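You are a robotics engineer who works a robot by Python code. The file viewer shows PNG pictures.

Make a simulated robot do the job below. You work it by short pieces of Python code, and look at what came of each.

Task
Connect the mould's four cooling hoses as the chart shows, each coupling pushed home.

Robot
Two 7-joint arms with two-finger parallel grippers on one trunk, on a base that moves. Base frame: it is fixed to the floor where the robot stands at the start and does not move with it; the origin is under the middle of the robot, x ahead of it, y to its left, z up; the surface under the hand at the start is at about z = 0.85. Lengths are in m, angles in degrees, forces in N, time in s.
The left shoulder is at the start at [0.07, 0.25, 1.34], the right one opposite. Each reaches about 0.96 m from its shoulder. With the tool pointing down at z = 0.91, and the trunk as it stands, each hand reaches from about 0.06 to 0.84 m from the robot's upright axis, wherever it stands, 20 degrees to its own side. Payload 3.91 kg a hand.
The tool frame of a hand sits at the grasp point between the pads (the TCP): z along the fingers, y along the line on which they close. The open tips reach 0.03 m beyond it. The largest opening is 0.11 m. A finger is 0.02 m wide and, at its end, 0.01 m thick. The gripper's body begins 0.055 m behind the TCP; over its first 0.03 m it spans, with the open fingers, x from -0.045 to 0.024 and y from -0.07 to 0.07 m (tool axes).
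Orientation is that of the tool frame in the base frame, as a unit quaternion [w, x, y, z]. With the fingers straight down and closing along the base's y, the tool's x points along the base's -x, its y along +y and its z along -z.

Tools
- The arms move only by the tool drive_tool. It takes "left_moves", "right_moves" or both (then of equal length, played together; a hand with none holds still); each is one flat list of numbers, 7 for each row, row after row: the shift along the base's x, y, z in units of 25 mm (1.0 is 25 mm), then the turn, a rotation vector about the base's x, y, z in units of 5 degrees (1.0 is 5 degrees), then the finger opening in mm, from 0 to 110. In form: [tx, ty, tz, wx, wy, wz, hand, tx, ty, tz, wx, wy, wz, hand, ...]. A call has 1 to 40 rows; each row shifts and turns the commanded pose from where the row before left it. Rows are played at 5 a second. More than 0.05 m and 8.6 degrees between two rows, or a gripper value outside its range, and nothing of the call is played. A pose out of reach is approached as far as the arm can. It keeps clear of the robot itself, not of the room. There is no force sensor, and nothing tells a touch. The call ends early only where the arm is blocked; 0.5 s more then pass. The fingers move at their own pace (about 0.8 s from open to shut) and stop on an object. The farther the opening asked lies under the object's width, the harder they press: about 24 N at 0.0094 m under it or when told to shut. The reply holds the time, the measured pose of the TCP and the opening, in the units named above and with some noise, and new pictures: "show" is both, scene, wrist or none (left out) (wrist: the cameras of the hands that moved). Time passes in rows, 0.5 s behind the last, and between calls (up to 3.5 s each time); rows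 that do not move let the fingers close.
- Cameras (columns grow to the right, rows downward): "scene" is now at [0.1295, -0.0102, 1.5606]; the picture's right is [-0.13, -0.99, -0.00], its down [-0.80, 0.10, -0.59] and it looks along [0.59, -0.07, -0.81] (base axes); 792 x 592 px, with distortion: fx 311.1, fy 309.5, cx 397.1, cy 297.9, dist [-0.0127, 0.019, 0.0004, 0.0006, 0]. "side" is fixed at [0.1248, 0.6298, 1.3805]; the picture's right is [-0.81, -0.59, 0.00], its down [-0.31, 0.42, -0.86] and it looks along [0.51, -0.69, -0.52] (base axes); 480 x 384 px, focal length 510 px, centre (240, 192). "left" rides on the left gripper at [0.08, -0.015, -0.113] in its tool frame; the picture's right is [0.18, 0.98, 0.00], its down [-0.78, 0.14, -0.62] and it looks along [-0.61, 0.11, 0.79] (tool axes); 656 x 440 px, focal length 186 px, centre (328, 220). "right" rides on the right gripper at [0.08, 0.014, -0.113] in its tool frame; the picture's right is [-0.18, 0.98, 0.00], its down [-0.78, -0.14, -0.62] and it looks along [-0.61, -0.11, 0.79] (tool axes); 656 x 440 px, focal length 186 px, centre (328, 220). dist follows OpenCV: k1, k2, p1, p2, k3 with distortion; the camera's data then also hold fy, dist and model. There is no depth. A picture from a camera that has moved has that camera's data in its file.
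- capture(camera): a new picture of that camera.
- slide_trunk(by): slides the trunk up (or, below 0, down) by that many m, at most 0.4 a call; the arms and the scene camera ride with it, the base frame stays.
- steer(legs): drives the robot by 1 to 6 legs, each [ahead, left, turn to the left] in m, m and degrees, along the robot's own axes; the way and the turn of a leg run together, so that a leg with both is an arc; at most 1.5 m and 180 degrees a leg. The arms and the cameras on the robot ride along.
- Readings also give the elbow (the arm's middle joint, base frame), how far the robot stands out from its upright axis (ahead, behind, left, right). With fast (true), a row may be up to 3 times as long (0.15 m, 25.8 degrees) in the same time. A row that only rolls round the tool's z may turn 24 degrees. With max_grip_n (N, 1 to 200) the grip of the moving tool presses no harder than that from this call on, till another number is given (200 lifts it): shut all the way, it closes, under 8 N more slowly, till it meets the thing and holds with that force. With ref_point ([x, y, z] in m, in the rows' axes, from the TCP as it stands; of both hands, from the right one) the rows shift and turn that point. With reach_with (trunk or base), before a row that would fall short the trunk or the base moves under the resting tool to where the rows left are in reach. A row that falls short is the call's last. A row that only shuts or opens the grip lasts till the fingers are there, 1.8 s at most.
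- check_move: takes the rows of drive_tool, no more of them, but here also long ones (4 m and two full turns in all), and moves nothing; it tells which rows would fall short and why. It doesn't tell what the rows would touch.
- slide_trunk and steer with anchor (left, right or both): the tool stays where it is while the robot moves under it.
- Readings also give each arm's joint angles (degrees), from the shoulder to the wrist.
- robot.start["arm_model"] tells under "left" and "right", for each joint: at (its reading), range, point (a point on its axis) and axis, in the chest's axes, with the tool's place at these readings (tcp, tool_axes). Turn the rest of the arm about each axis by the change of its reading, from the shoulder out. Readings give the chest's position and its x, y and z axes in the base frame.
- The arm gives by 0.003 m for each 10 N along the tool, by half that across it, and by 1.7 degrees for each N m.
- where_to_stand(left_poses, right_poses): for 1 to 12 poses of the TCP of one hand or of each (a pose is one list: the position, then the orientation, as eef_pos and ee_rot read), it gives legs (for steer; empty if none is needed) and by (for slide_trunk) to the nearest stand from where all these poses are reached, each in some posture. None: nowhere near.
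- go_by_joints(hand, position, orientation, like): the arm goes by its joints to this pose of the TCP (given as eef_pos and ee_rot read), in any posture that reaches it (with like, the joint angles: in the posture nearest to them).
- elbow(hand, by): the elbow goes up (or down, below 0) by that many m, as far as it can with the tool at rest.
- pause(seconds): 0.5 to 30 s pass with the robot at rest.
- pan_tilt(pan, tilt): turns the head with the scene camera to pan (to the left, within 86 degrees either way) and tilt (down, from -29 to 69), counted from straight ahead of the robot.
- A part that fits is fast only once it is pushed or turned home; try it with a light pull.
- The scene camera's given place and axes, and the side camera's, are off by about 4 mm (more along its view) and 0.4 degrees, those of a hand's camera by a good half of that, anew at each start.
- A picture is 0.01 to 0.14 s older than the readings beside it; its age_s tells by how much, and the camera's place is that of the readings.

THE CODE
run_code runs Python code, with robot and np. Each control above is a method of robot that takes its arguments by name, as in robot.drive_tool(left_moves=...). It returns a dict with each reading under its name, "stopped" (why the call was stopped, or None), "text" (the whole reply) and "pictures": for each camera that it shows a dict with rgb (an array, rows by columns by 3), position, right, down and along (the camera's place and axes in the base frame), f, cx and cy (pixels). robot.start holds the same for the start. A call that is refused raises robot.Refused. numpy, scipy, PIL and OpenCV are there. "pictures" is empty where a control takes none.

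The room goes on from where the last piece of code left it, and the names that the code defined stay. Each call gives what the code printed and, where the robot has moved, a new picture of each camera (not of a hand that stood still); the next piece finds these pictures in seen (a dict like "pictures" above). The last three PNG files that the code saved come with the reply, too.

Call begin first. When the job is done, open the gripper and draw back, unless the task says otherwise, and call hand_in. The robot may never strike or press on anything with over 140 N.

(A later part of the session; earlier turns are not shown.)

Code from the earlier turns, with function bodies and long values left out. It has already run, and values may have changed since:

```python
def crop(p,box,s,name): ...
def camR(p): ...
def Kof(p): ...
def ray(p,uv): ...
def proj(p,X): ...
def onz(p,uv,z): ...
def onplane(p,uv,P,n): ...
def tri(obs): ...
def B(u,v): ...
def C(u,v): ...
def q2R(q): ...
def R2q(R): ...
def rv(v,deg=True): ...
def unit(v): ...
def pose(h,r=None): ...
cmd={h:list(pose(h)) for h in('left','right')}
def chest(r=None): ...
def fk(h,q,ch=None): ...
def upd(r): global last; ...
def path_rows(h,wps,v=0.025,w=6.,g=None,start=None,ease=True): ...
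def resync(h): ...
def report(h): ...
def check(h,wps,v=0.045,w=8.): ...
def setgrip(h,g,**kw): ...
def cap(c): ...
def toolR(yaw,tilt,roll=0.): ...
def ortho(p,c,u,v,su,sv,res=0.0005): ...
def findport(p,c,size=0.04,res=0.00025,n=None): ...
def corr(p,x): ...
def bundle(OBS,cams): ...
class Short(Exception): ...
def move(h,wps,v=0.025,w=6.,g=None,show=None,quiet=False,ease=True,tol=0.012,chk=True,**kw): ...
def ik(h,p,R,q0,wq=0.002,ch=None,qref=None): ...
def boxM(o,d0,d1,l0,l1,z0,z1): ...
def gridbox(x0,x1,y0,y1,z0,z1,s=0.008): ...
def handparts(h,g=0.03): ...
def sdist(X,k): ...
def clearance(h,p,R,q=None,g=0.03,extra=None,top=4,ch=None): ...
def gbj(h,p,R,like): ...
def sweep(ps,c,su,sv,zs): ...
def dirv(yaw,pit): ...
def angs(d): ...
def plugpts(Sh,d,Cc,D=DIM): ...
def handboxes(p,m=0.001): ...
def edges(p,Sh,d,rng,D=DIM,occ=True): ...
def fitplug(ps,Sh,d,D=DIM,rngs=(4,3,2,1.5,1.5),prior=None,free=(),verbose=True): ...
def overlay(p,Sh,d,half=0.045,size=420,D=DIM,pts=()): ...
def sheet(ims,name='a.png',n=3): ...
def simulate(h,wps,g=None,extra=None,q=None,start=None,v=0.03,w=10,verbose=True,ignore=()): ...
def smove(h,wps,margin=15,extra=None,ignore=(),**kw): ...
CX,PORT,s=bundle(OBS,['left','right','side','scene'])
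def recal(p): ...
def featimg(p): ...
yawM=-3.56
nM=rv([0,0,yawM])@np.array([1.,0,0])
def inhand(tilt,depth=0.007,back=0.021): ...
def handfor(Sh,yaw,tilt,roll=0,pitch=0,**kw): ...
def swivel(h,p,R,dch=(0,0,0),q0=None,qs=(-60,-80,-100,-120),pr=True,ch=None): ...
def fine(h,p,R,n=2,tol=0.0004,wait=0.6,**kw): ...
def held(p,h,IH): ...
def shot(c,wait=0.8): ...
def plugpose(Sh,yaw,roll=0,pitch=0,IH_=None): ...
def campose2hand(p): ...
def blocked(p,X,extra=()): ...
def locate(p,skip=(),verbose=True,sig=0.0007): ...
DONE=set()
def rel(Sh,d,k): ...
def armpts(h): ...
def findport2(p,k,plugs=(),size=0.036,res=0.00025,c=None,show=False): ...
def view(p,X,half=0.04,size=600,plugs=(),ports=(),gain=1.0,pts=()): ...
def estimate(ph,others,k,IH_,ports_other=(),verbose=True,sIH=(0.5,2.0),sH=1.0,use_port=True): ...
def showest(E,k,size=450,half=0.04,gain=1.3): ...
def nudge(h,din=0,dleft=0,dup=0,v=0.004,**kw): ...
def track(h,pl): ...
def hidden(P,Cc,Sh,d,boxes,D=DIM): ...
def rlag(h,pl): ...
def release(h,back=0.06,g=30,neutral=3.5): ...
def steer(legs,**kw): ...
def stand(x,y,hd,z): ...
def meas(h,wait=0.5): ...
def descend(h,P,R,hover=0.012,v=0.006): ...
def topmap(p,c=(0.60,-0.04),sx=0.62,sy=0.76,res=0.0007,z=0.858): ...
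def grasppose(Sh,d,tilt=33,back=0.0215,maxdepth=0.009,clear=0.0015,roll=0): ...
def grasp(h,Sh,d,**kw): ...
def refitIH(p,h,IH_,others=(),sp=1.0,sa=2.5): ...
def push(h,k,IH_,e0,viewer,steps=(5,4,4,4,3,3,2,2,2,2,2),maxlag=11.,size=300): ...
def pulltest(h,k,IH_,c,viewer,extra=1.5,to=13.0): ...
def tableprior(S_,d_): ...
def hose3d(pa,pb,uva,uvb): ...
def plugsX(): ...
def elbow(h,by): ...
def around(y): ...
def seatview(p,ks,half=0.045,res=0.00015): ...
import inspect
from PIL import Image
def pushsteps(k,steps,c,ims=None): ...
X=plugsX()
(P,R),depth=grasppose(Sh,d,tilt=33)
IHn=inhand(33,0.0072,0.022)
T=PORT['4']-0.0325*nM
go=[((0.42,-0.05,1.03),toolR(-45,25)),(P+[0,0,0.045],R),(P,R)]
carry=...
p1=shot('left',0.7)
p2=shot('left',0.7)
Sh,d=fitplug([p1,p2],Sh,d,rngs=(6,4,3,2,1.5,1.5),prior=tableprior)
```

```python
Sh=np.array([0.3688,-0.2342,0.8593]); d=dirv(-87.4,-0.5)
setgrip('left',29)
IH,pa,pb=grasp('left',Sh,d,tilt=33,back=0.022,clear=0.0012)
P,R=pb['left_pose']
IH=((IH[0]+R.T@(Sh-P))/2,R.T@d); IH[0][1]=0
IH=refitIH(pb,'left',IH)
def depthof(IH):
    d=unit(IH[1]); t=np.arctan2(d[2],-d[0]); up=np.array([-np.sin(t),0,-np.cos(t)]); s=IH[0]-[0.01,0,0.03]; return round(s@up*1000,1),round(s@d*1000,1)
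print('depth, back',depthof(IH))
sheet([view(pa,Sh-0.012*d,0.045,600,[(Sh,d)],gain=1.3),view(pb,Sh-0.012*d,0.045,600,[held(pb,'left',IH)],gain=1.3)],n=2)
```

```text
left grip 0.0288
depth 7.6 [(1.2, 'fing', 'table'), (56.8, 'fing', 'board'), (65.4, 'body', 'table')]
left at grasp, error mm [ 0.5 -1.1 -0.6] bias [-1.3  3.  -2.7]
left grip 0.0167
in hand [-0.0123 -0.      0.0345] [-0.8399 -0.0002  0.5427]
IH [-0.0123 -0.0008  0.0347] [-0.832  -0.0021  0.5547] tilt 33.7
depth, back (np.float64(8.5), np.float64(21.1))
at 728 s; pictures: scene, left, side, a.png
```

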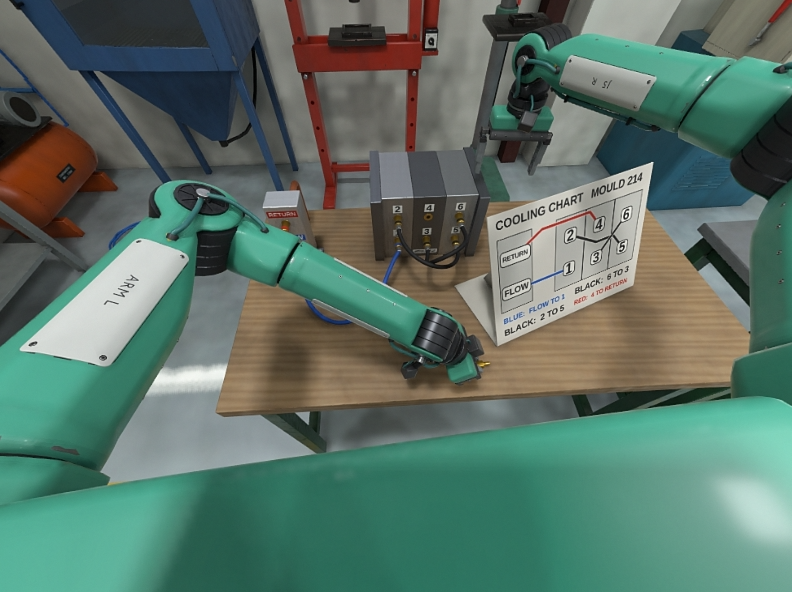

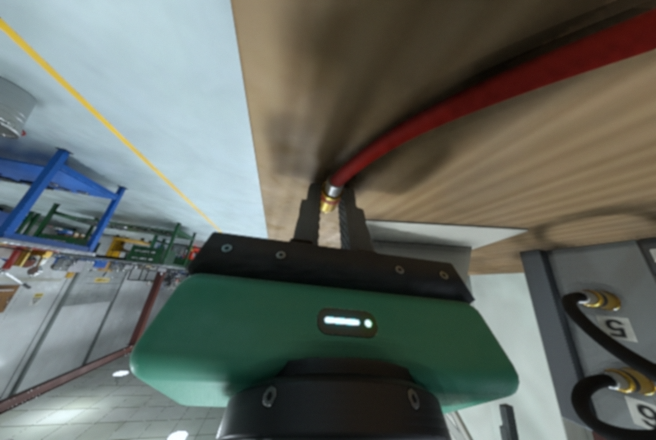

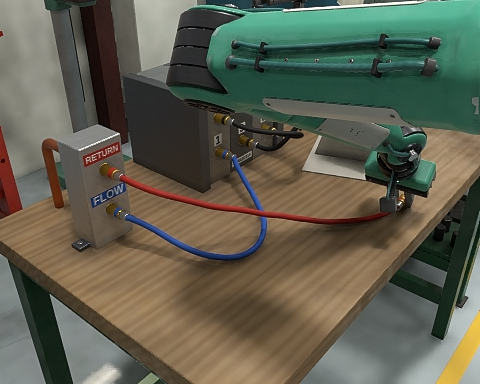

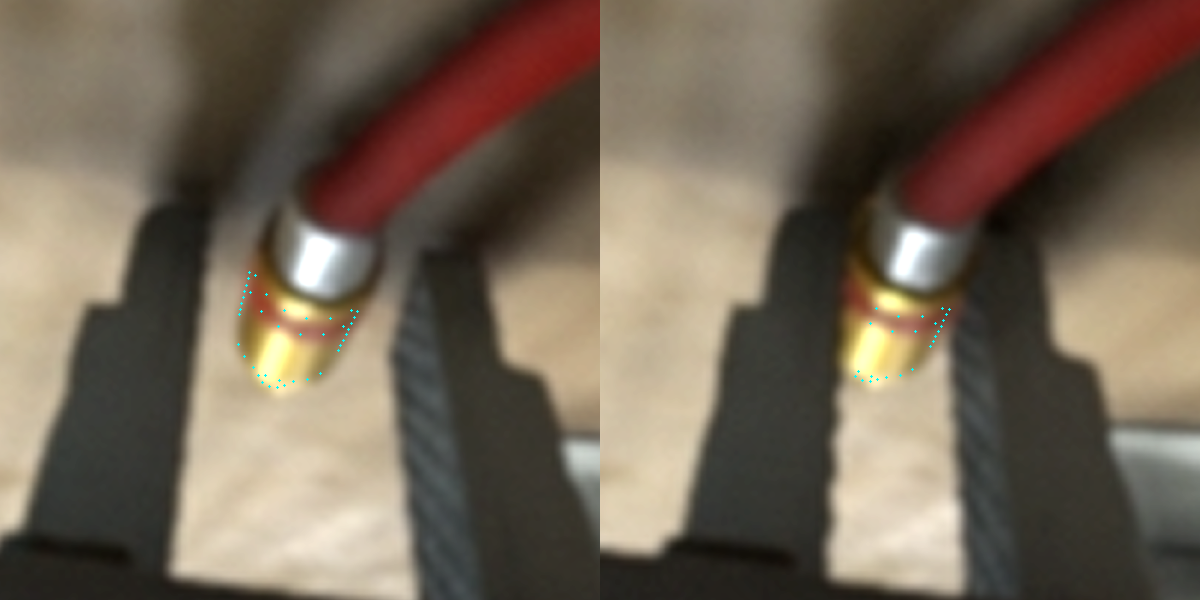

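```python
IH=(np.array([IH[0][0],-0.0003,IH[0][2]]),unit(np.array([IH[1][0],0,IH[1][2]])))
P0=cmd['left'][0]
move('left',(P0+[0.003,0.004,0.02],None),v=0.006,quiet=True)
smove('left',[plugpose((0.385,-0.215,0.93),-82,0),plugpose((0.44,-0.17,1.02),-55,10),plugpose((0.55,-0.14,1.055),-25,20)],extra=X,v=0.018)
pl=shot('left',0.7); ps=shot('scene',0)
IH2=refitIH(pl,'left',IH)
sheet([view(pl,held(pl,'left',IH2)[0],0.045,600,[held(pl,'left',IH2)],gain=1.3)],n=1)
```

```text
left pos [ 0.5278 -0.1231  1.077 ] err mm [ 1.2 -2.6  1.4] deg [-0.04  0.12  0.18] grip 0.0167 q [90.7, 16.3, -98.8, 110.6, -123.3, 55.2, -92.6]
   planned clearance 44.9 now [(84.3, 'fing', 'board'), (93.8, 'body', 'board')]
IH [-0.012  -0.0008  0.0352] [-0.823   0.0013  0.5681] tilt 34.6
at 735 s; pictures: scene, left, side, a.png
```

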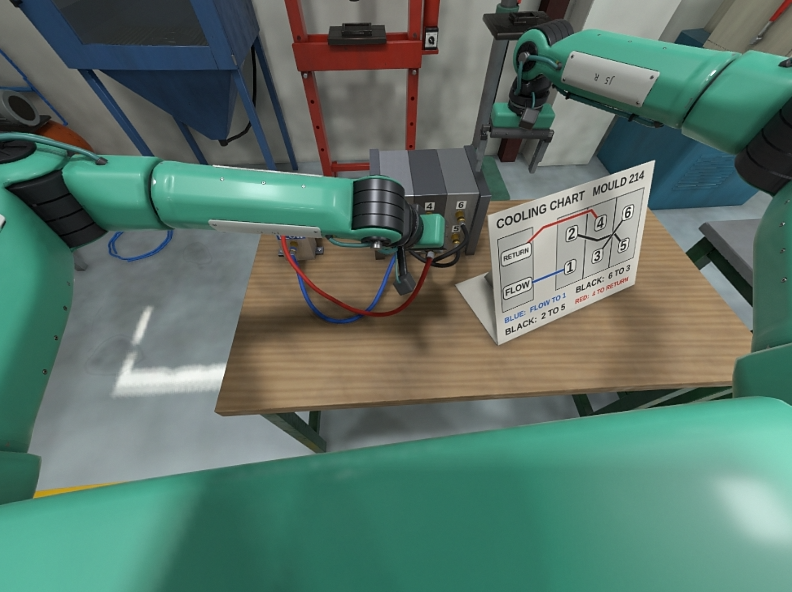

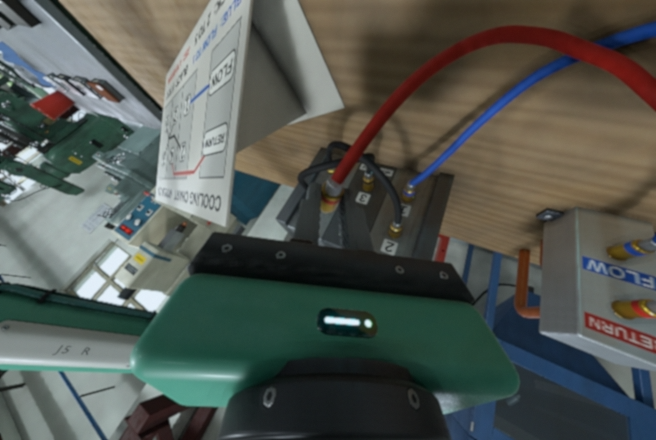

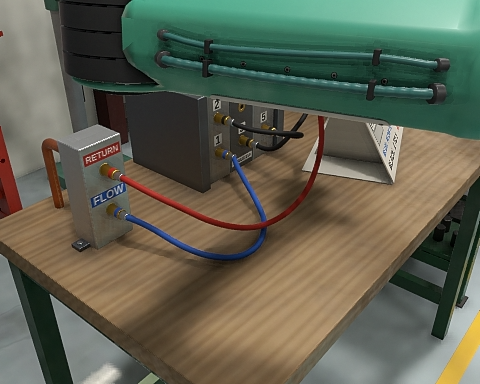

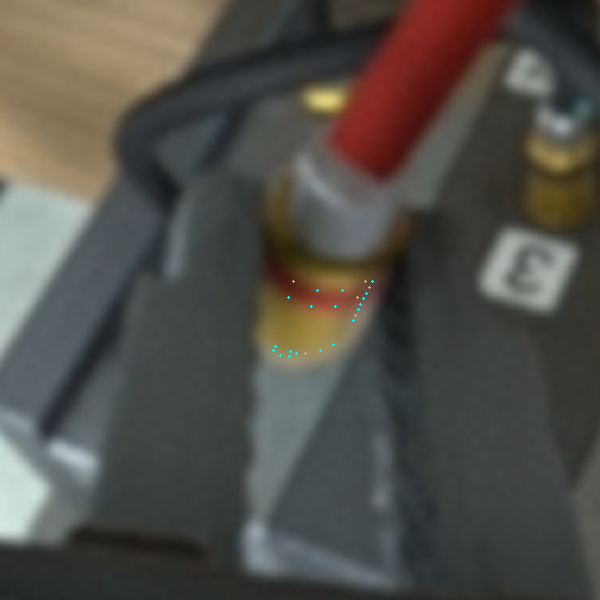

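```python
IH=((IH[0]+IH2[0])/2,unit(np.array([(IH[1][0]+IH2[1][0])/2,0,(IH[1][2]+IH2[1][2])/2])))
T=PORT['4']-0.0325*nM
wps=[plugpose(T-0.025*nM+[0,0.003,0.03],yawM-3,22),plugpose(T-0.008*nM+[0,0.001,0.003],yawM,22),plugpose(T+[0,0.001,-0.001],yawM,22)]
print(simulate('left',wps+[plugpose(PORT['4'],yawM,22)],extra=X,g=0.017))
smove('left',wps,extra=X,v=0.012)
smove('right',[((0.735,-0.315,1.118),toolR(-8,0))],extra=armpts('left'))
pl=shot('left',0.8); pr=shot('right',0)
E=estimate(pl,[pr],'4',IH,['4'],sIH=(1.0,1.0)); print(E['IH'],track('left',pl))
sheet(showest(E,'4',700,half=0.035),n=2)
```

```text
sim [ 0.621 -0.146  1.041] q [  86.    9.  -99.   93. -130.   57.  -82.] ikerr 0.0 [(39.9, ('body', 'board')), (51.6, ('fing', 'plug2')), (61.2, ('fing', 'plug6'))]
  sim [ 0.638 -0.15   1.014] q [  83.    7. -100.   88. -132.   57.  -80.] ikerr 0.0 [(37.7, ('fing', 'plug2')), (38.3, ('body', 'board')), (45.2, ('fing', 'mould'))]
  sim [ 0.646 -0.151  1.01 ] q [  83.    6. -100.   86. -132.   56.  -81.] ikerr 0.0 [(36.0, ('fing', 'plug2')), (37.2, ('fing', 'mould')), (42.0, ('body', 'plug2'))]
  sim [ 0.678 -0.154  1.011] q [  83.    5.  -99.   80. -129.   53.  -87.] ikerr 0.0 [(4.7, ('fing', 'mould')), (24.3, ('body', 'plug2')), (24.5, ('bump', 'mould'))]
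(4.7, array([  83.1415,    4.8444,  -99.4724,   79.6437, -128.5643,   52.6336,  -86.6456]))
left pos [ 0.6471 -0.1533  1.0121] err mm [ 1.2 -2.7  1.9] deg [0.07 0.11 0.26] grip 0.0167 q [83.3, 6.3, -99.5, 86.8, -132.0, 56.5, -81.0]
   planned clearance 37.2 now [(35.7, 'fing', 'mould'), (39.2, 'fing', 'plug2')]
right pos [ 0.7316 -0.3131  1.1153] err mm [-3.4  1.9 -2.7] deg [ 0.11 -0.12 -0.02] grip 0.1099 q [98.1, 37.7, -100.3, 68.8, -82.2, 87.0, -141.5]
   planned clearance 35.0 now [(32.4, 'fing', 'plateR'), (37.4, 'fing', 'mould')]
  est tip in,left,up [-14.32  -1.06   0.46] yaw,pitch [ 1.1 -0.2] | plug shift [-0.5 -0.4  0.1 -0.8 -0.2] cam shifts [-0.3 -0.4  0.6  0.2 -0.2  0.1] ports [(0, '4', (-0.5, 0.6))]
(array([-0.0118, -0.0008,  0.0347]), array([-0.8287,  0.0138,  0.5596])) [ 1.4518 -1.9744  0.9078]
at 740 s; pictures: scene, right, left, side, a.png
```

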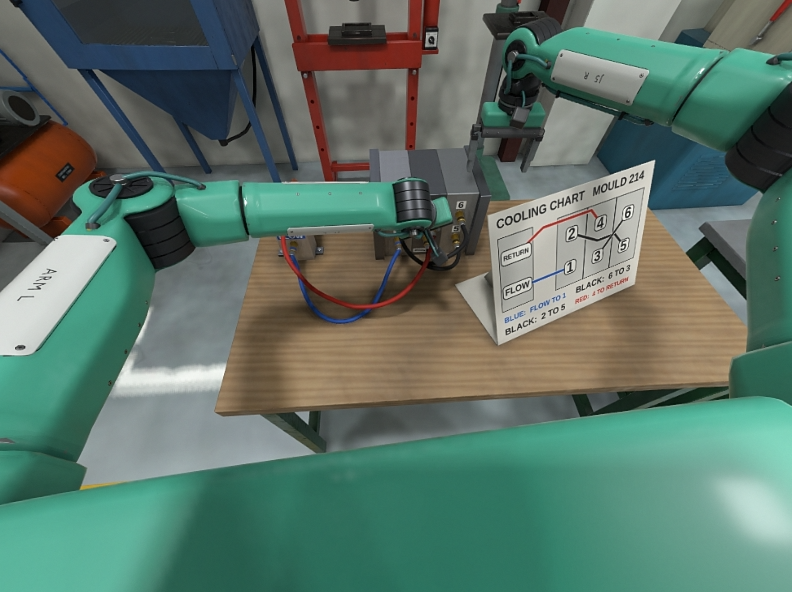

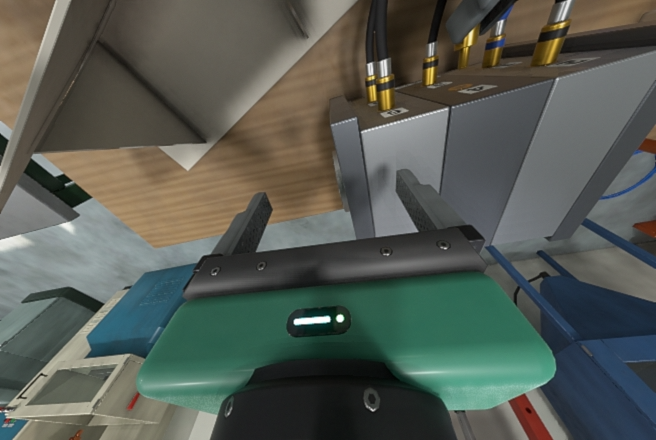

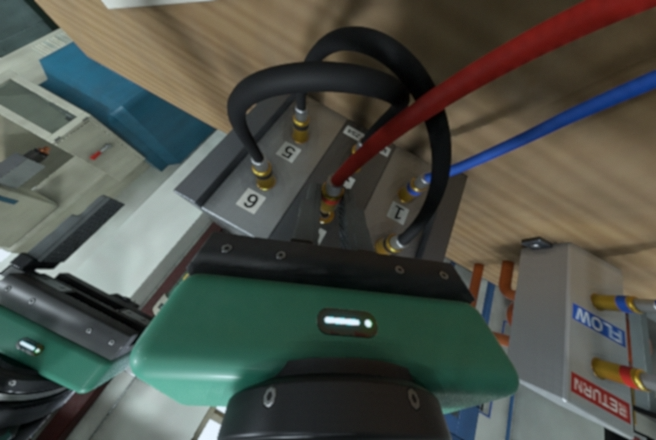

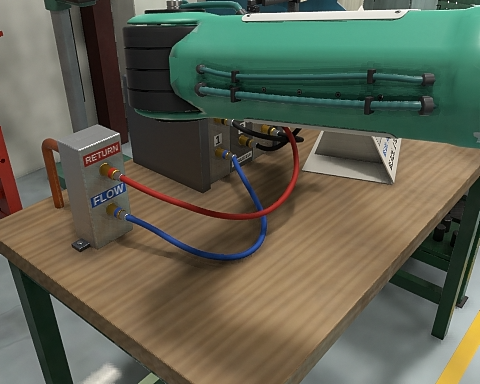

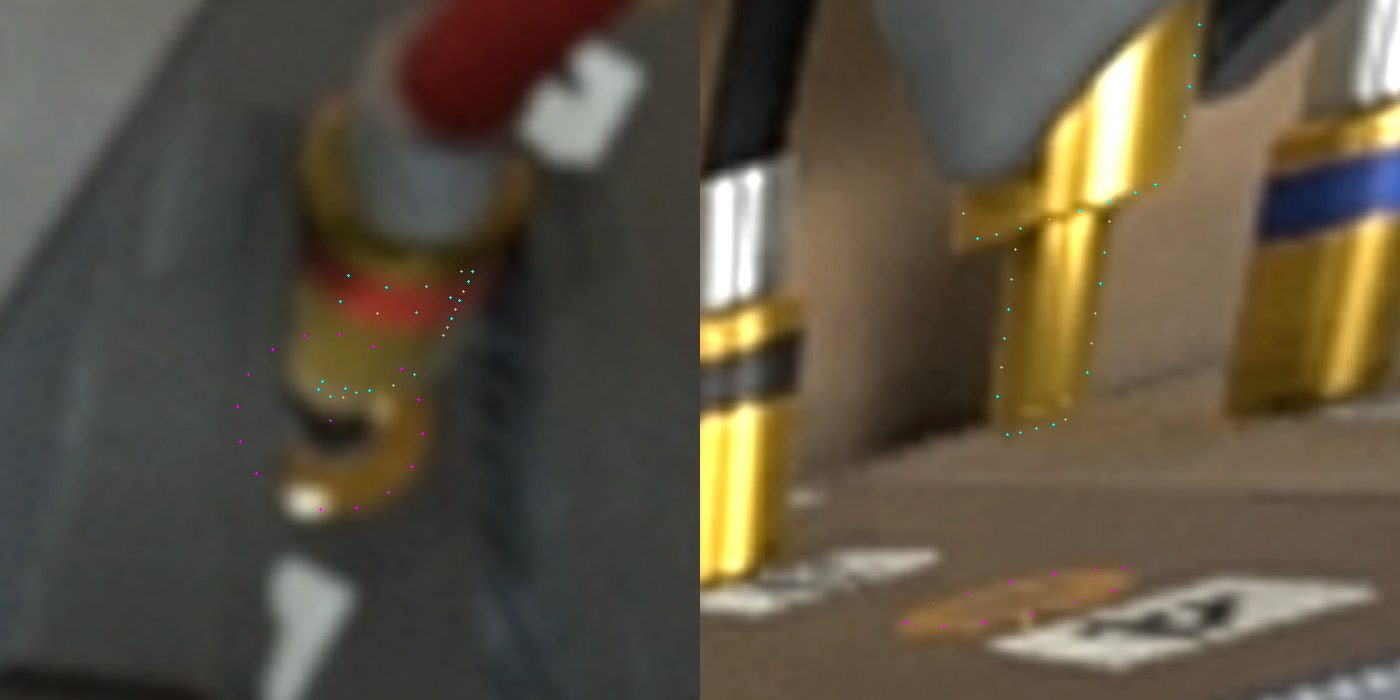

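```python
nudge('left',10.3,0.7,-0.9)
pl=shot('left',0.8); pr=shot('right',0)
E=estimate(pl,[pr],'4',IH,['4'],sIH=(1.0,1.0)); print(E['IH'],track('left',pl))
sheet(showest(E,'4',700,half=0.03),n=2)
```

```text
est tip in,left,up [-5.33 -0.24  0.49] yaw,pitch [ 1.  -0.3] | plug shift [-0.2 -0.5  0.  -0.7 -0.1] cam shifts [-0.2  0.   0.1  0.  -0.3 -0. ] ports [(0, '4', (-0.1, 0.0))]
(array([-0.0119, -0.0008,  0.0349]), array([-0.8288,  0.0121,  0.5594])) [-0.2362 -2.2576  2.49  ]
at 742 s; pictures: scene, left, side, a.png
```

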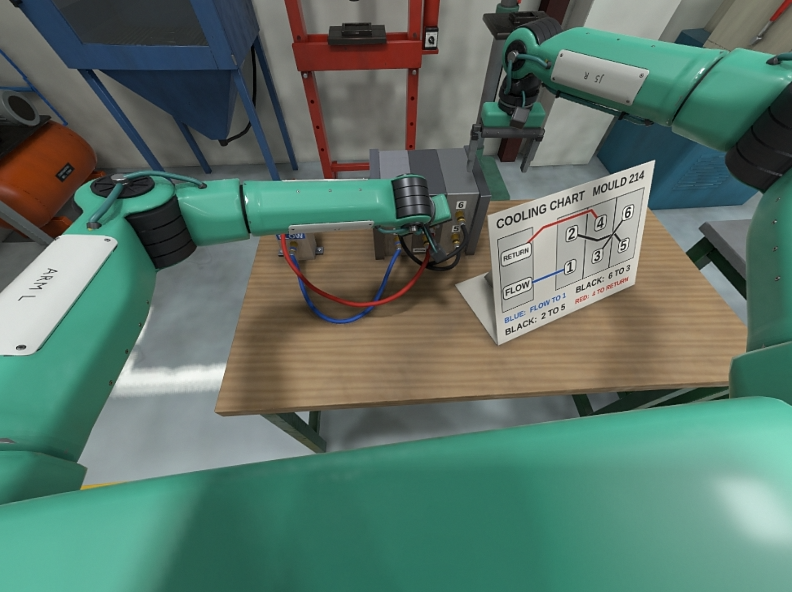

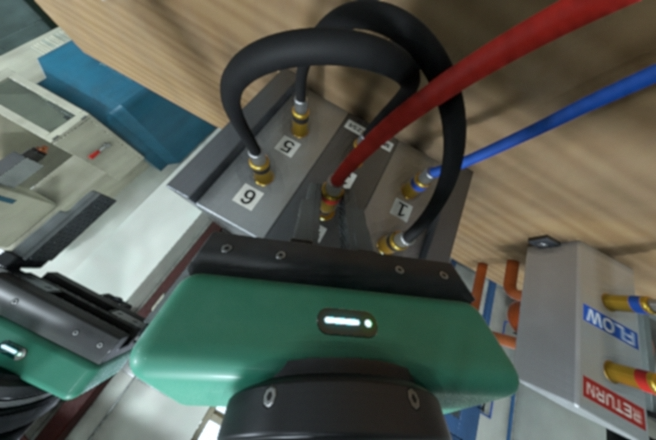

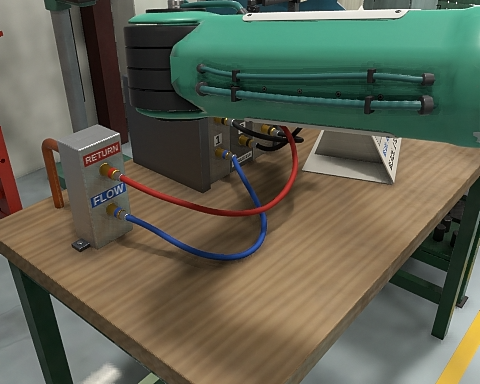

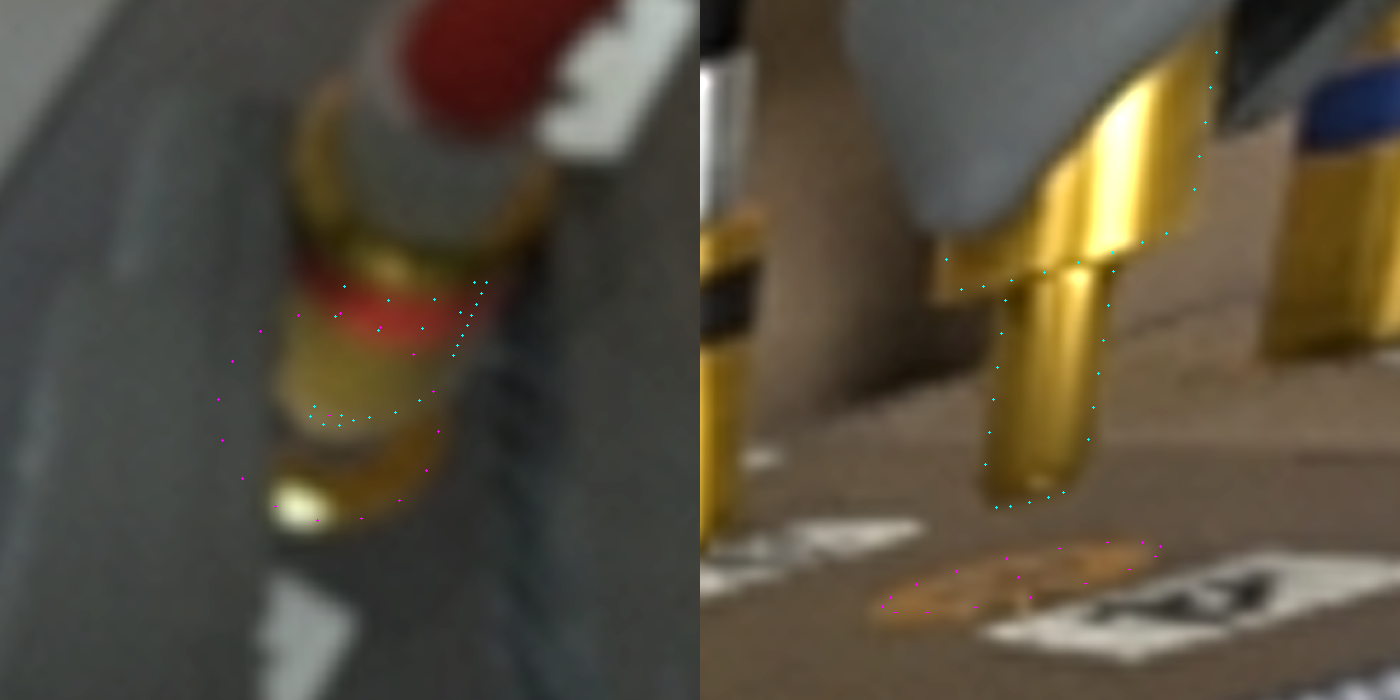

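```python
nudge('left',0.6,0,-0.9)
E,c=push('left','4',IH,-4.0,['right'],steps=(6,4,4,4))
```

```text
cmd 2.0 tip [ 1.9  0.2 -1.1] lag 0.1 | raw lag [-0.3 -2.2  1.4] 1.9 rot [0.07 0.18 0.27] grip 0.0167
cmd 6.0 tip [ 5.5  0.3 -1.6] lag 0.5 | raw lag [-1.  -1.2  1.6] 1.6 rot [0.1  0.21 0.22] grip 0.0167
cmd 10.0 tip [ 8.9 -0.1 -1. ] lag 1.1 | raw lag [-1.  -2.2  1.8] 0.4 rot [0.23 0.38 0.28] grip 0.0167
cmd 14.0 tip [11.8  0.  -1.7] lag 2.2 | raw lag [-1.7 -1.5  1.7] 0.3 rot [0.2  0.61 0.2 ] grip 0.0167
at 748 s; pictures: scene, left, side, a.png
```

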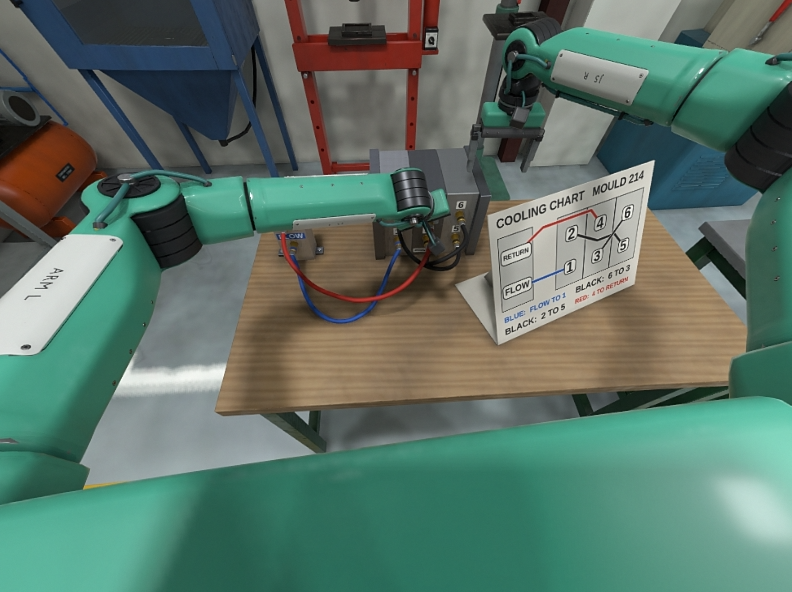

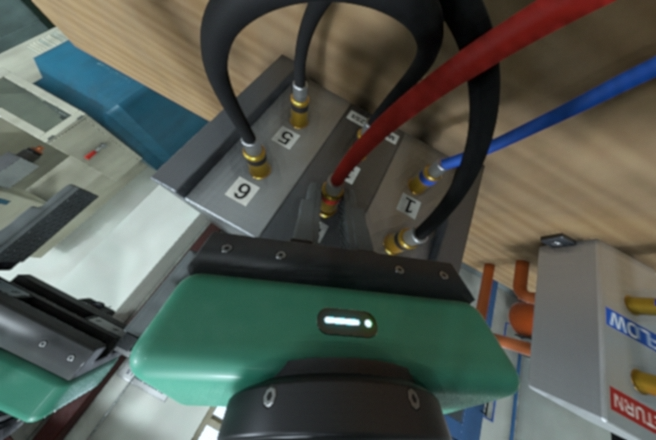

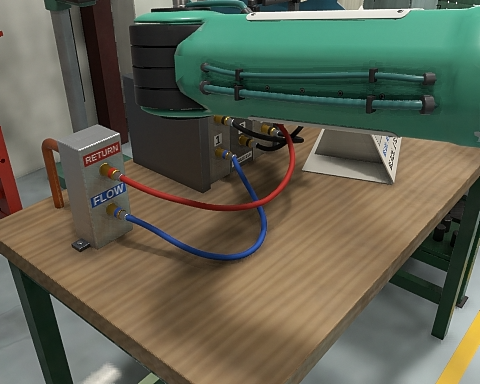

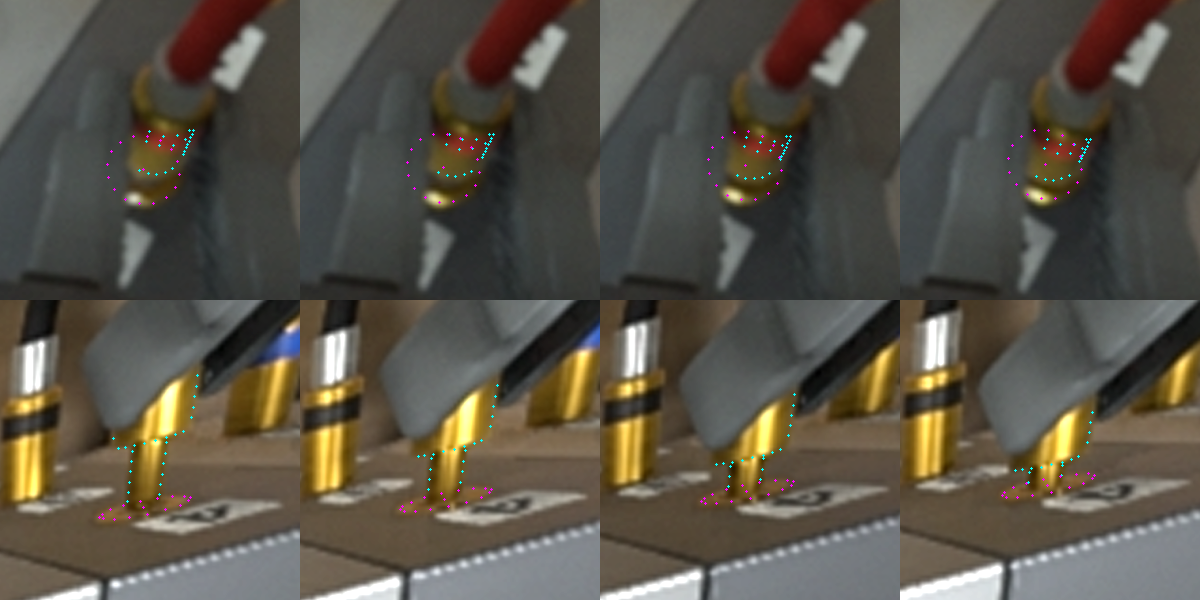

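```python
c,ims=pushsteps('4',(3,3,2,2),c)
```

```text
cmd 17.0 [-3.5 -2.1  1.8] [0.18 0.75 0.06] 0.0167
cmd 20.0 [-5.  -2.8  2.2] [0.35 1.06 0.07] 0.0167
cmd 22.0 [-3.8 -1.4  1.1] [0.22 0.97 0.09] 0.0167
cmd 24.0 [-5.5 -2.2  2.8] [0.21 1.11 0.02] 0.0167
at 752 s; pictures: scene, left, side, a.png
```

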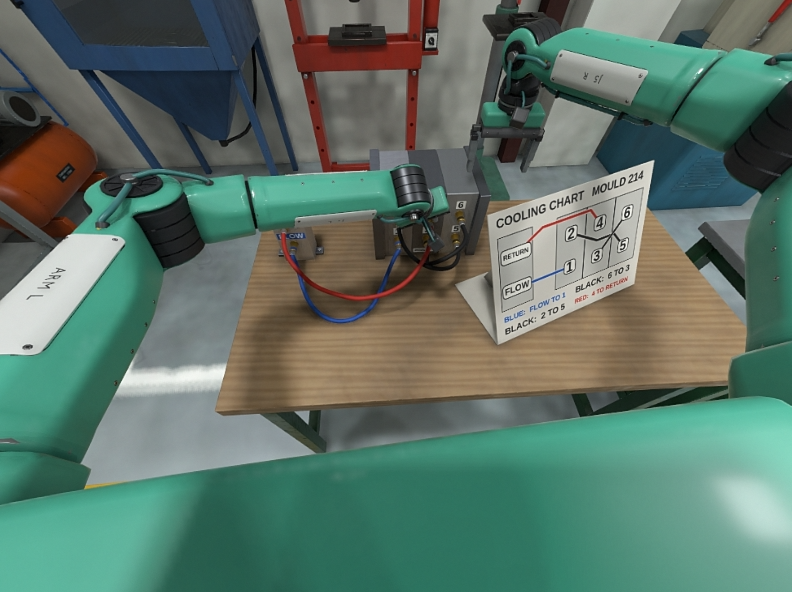

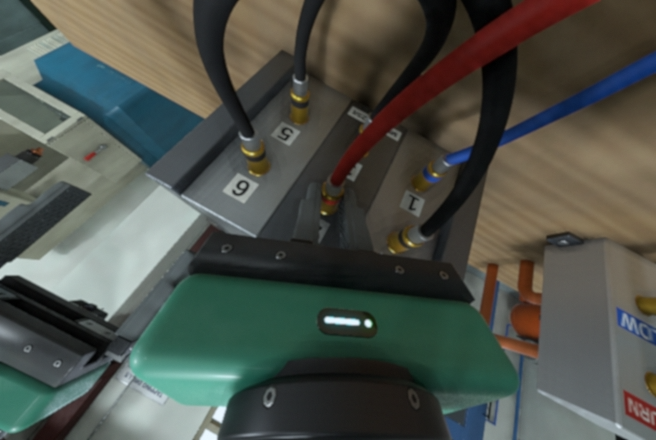

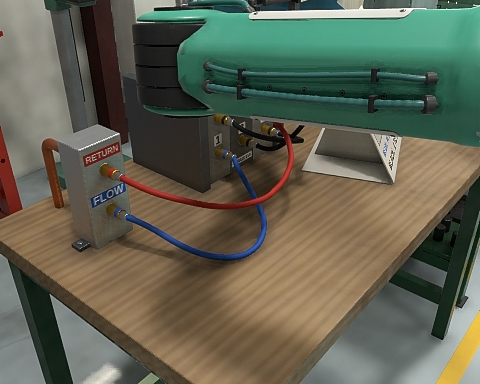

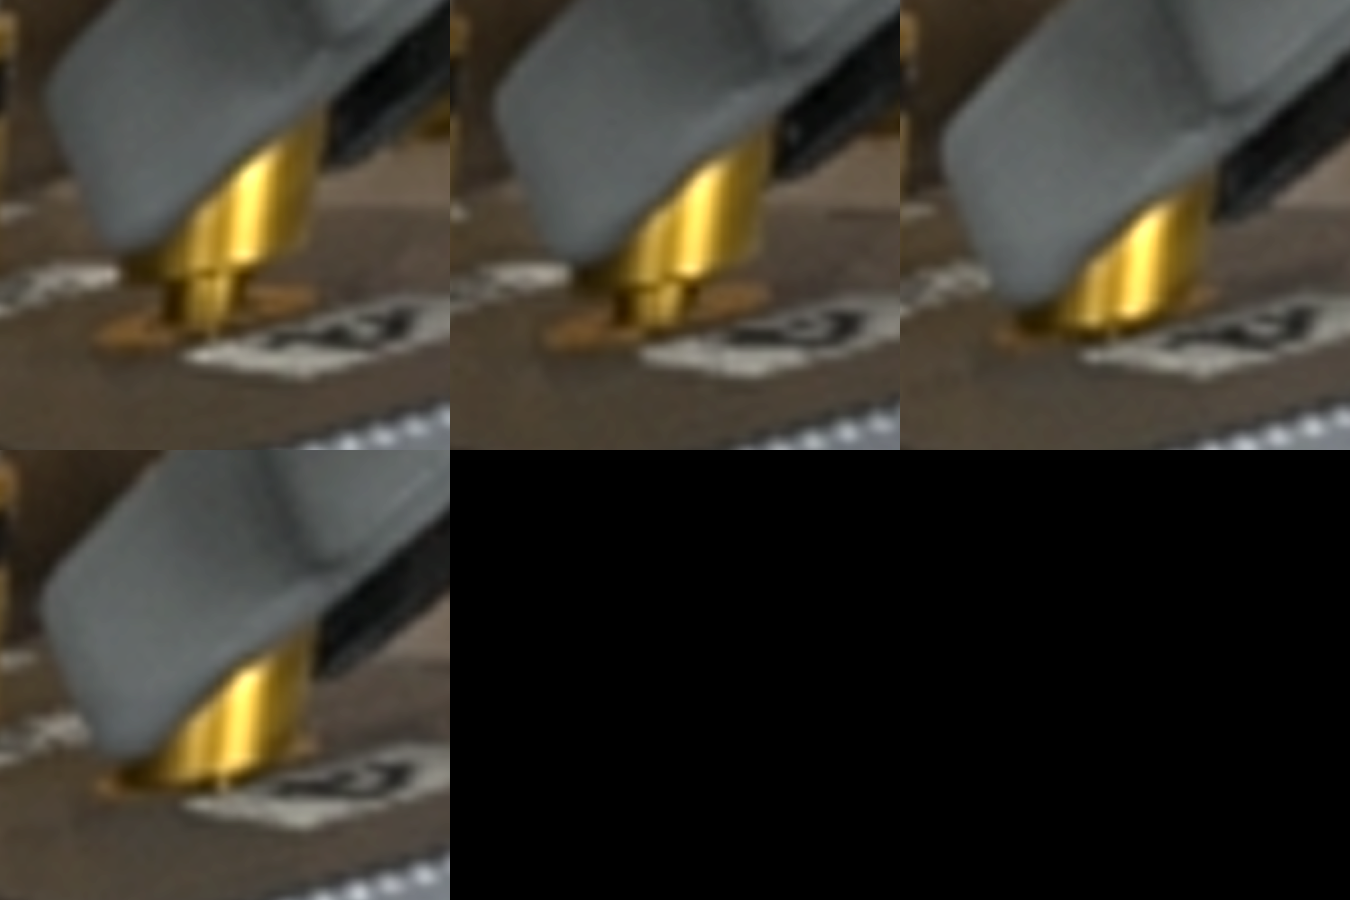

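```python
c,ims=pushsteps('4',(2,-8.5,-5),c,ims[-3:])
```

```text
cmd 26.0 [-7.9 -1.9  1.9] [ 0.24  1.24 -0.03] 0.0167
cmd 17.5 [ 0.9 -1.4  1.6] [0.2  0.27 0.15] 0.0167
cmd 12.5 [ 4.8 -1.8  1.4] [-0.07 -0.44  0.23] 0.0167
at 756 s; pictures: scene, side, a.png
```

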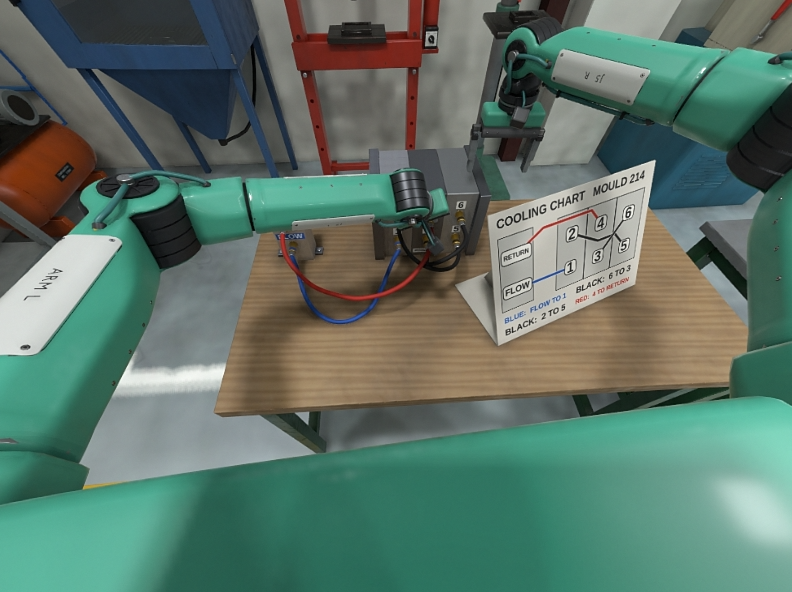

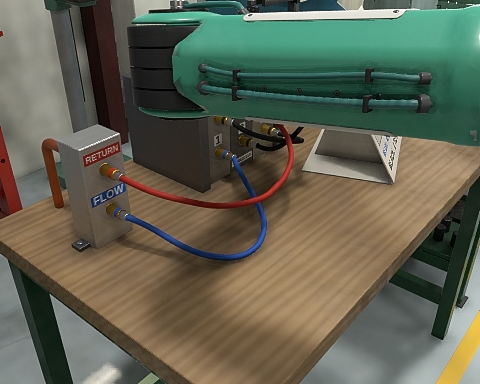

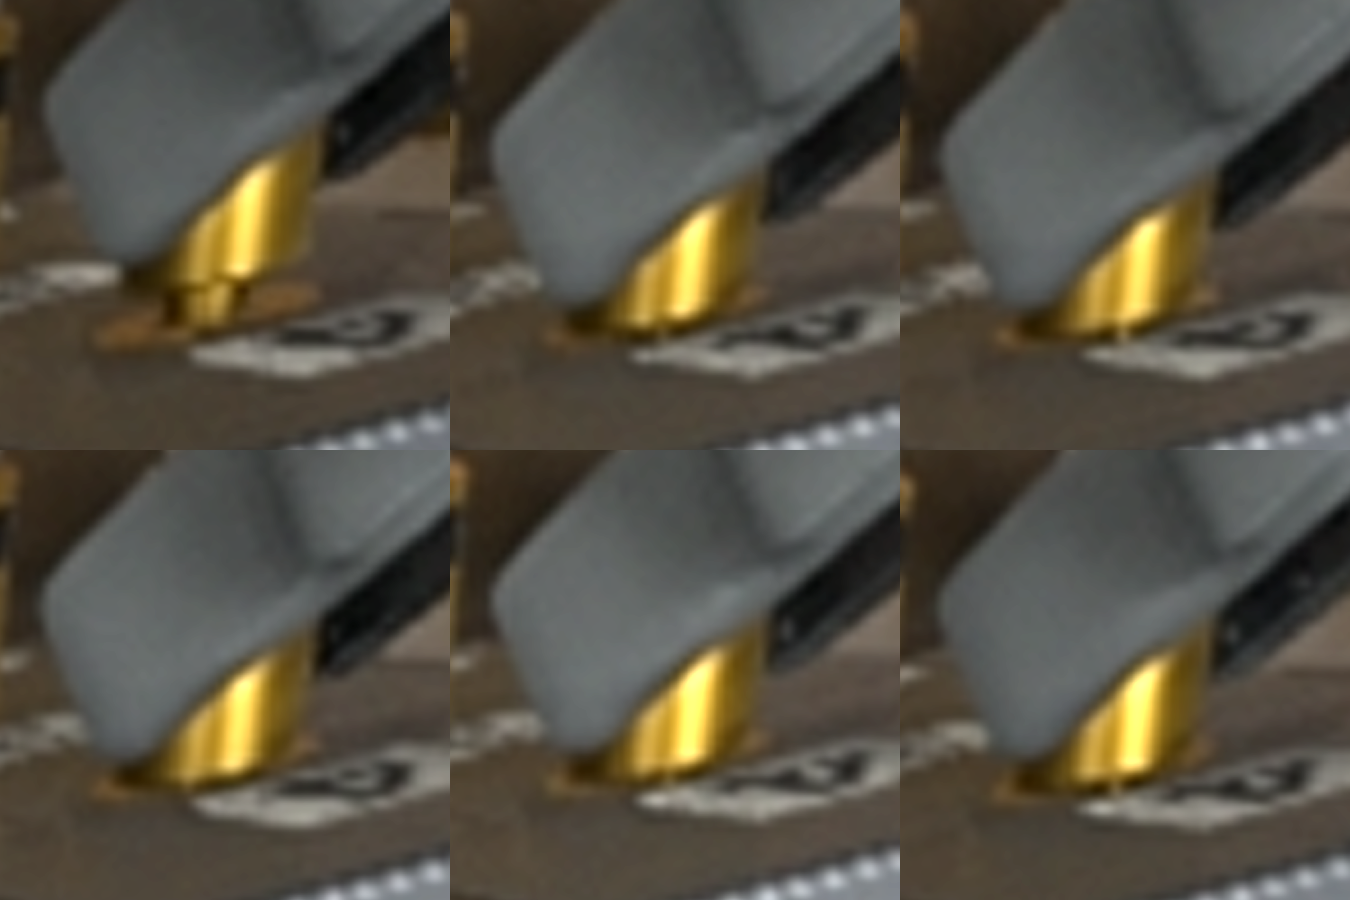

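```python
P,R=release('left',neutral=5)
DONE.add('4')
smove('left',[(P-0.07*R[:,2],None),((0.58,-0.03,1.11),toolR(0,25,10)),((0.50,0.14,1.12),toolR(0,15))],margin=8,extra=armpts('right'))
smove('right',[((0.735,-0.31,1.13),None),((0.772,-0.195,1.125),toolR(-4,0)),((0.772,-0.195,1.105),None)])
pr=shot('right',0.8)
sheet(seatview(pr,['1','2','3','4','5','6']),n=6)
Image.fromarray(pr['rgb'][:160,190:480]).resize((1450,800),Image.BICUBIC).save('b.png')
```

```text
left grip 0.0299
left pos [0.5008 0.1377 1.123 ] err mm [ 0.8 -2.3  3. ] deg [-0.03 -0.17  0.23] grip 0.0299 q [100.2, 42.4, -97.6, 124.8, -99.5, 83.1, -96.8]
   planned clearance 27.8 now [(185.6, 'bump', 'plateL'), (194.5, 'bump', 'manifold')]
right pos [ 0.7681 -0.1947  1.1028] err mm [-3.9  0.3 -2.2] deg [ 0.23 -0.01 -0.13] grip 0.1099 q [94.9, 22.3, -98.6, 57.2, -82.5, 86.5, -141.2]
   planned clearance 22.4 now [(22.6, 'fing', 'plateR'), (24.5, 'fing', 'mould')]
at 767 s; pictures: scene, right, left, side, a.png, b.png
```

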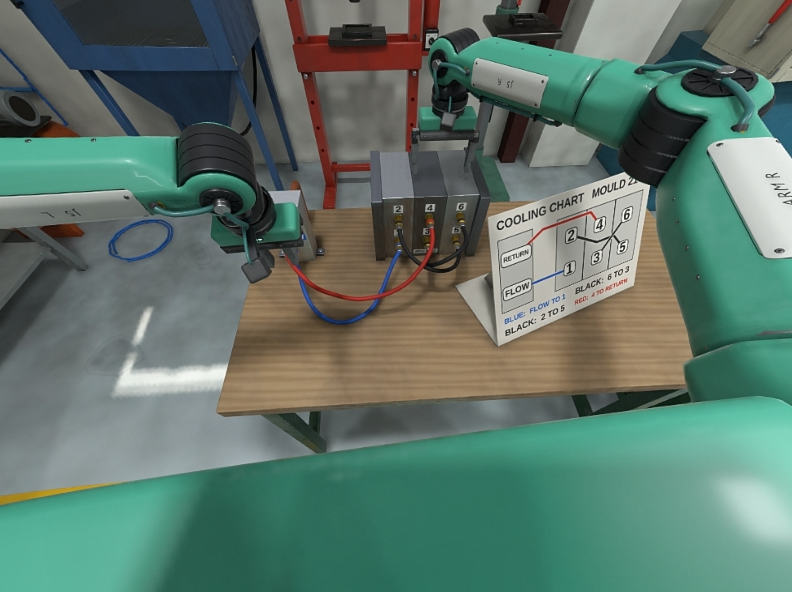

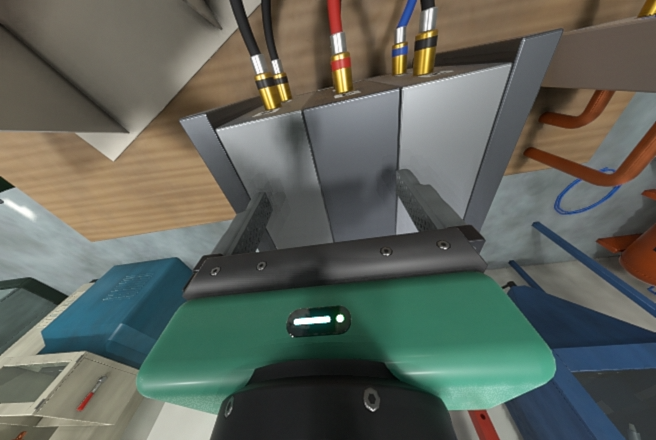

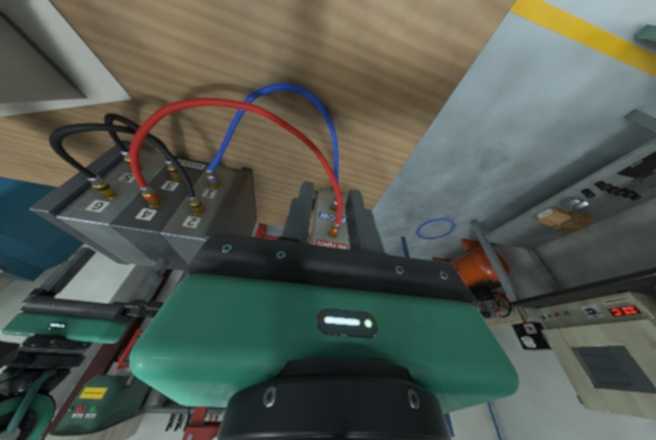

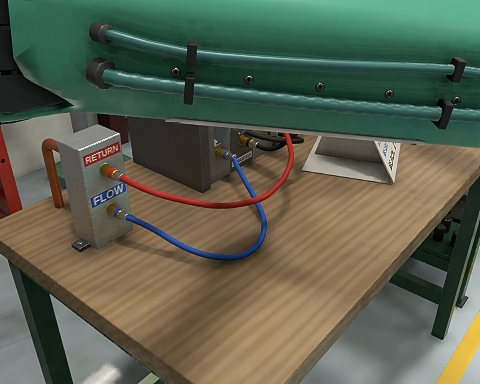

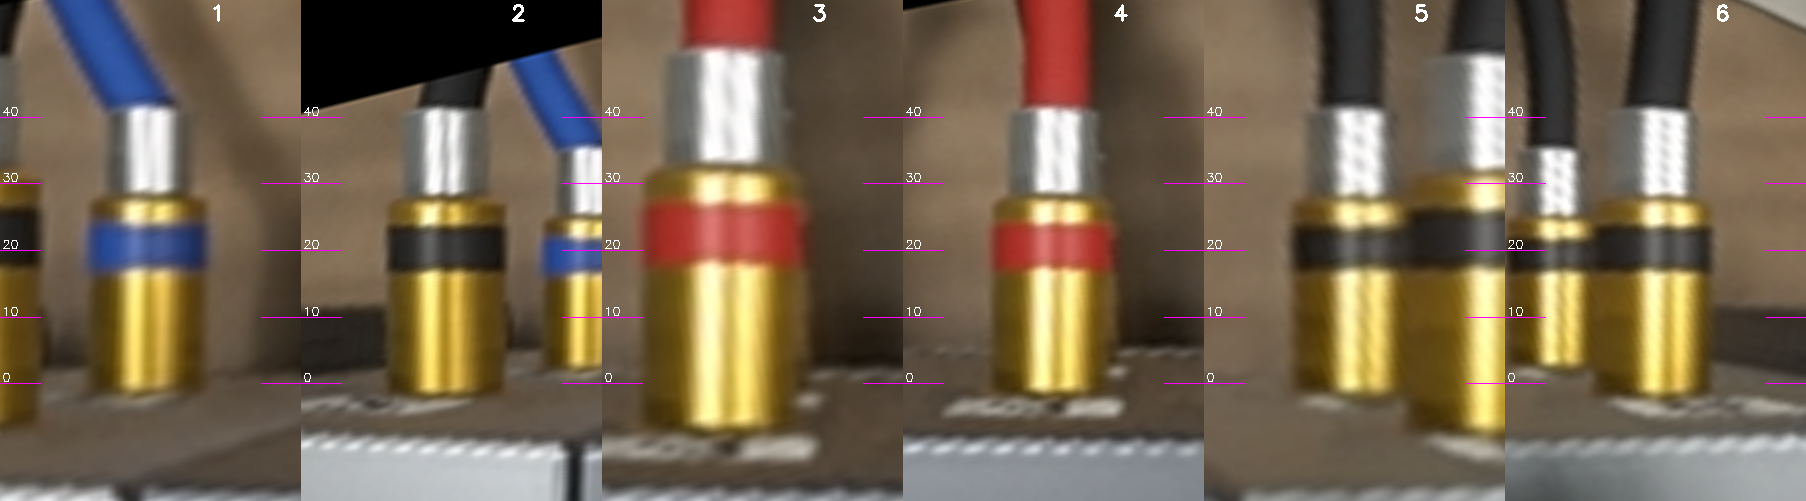

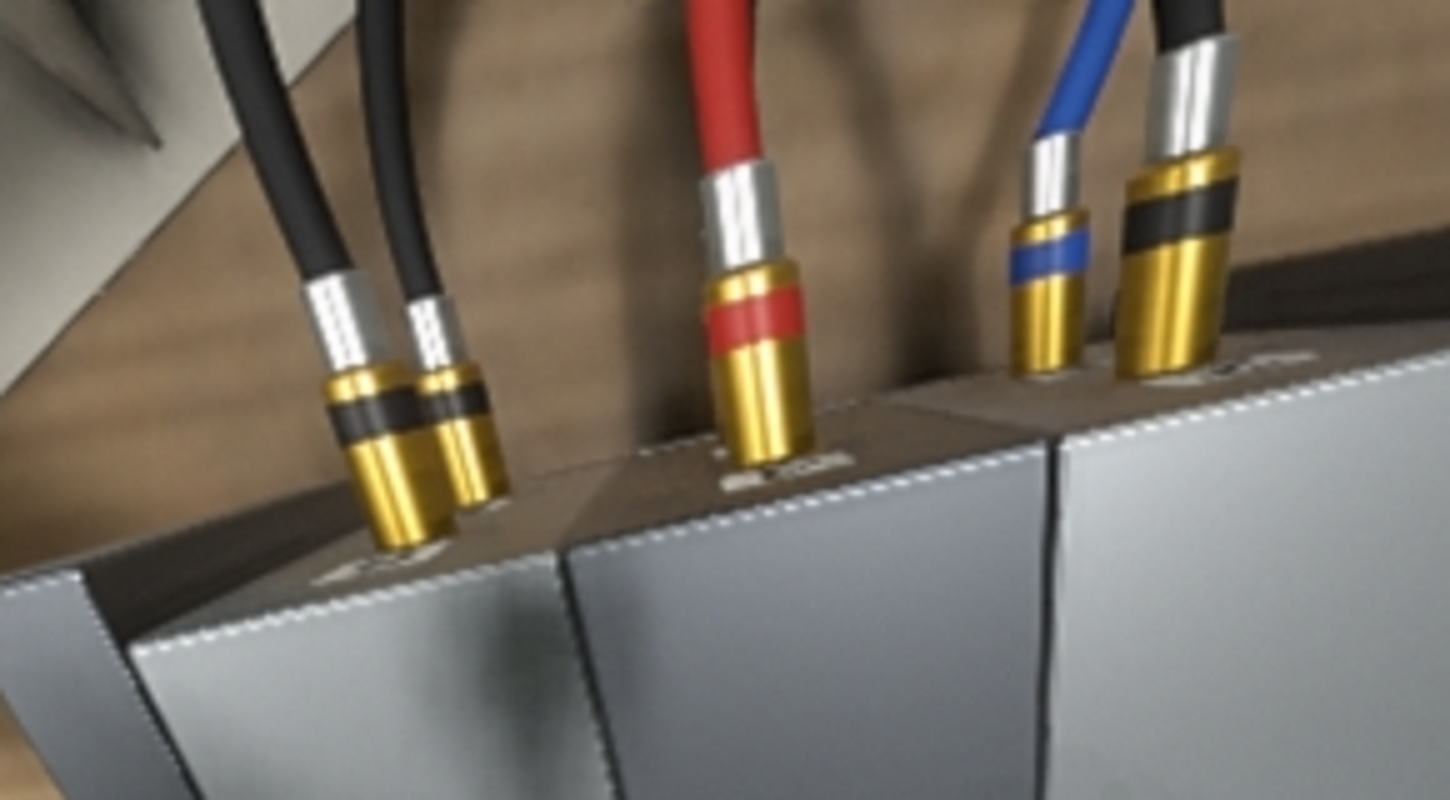

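```python
smove('right',[((0.772,-0.195,1.115),None),((0.776,-0.135,1.115),None),((0.776,-0.135,1.107),None)])
pr=shot('right',0.8)
sheet(seatview(pr,['1','2','3','4','5','6']),n=6)
```

```text
right pos [ 0.7731 -0.1346  1.1046] err mm [-2.9  0.4 -2.4] deg [ 0.23  0.11 -0.13] grip 0.1099 q [94.5, 15.4, -97.9, 52.8, -82.4, 87.0, -138.7]
   planned clearance 24.0 now [(21.8, 'fing', 'plateL'), (26.3, 'fing', 'mould')]
at 769 s; pictures: scene, right, side, a.png
```

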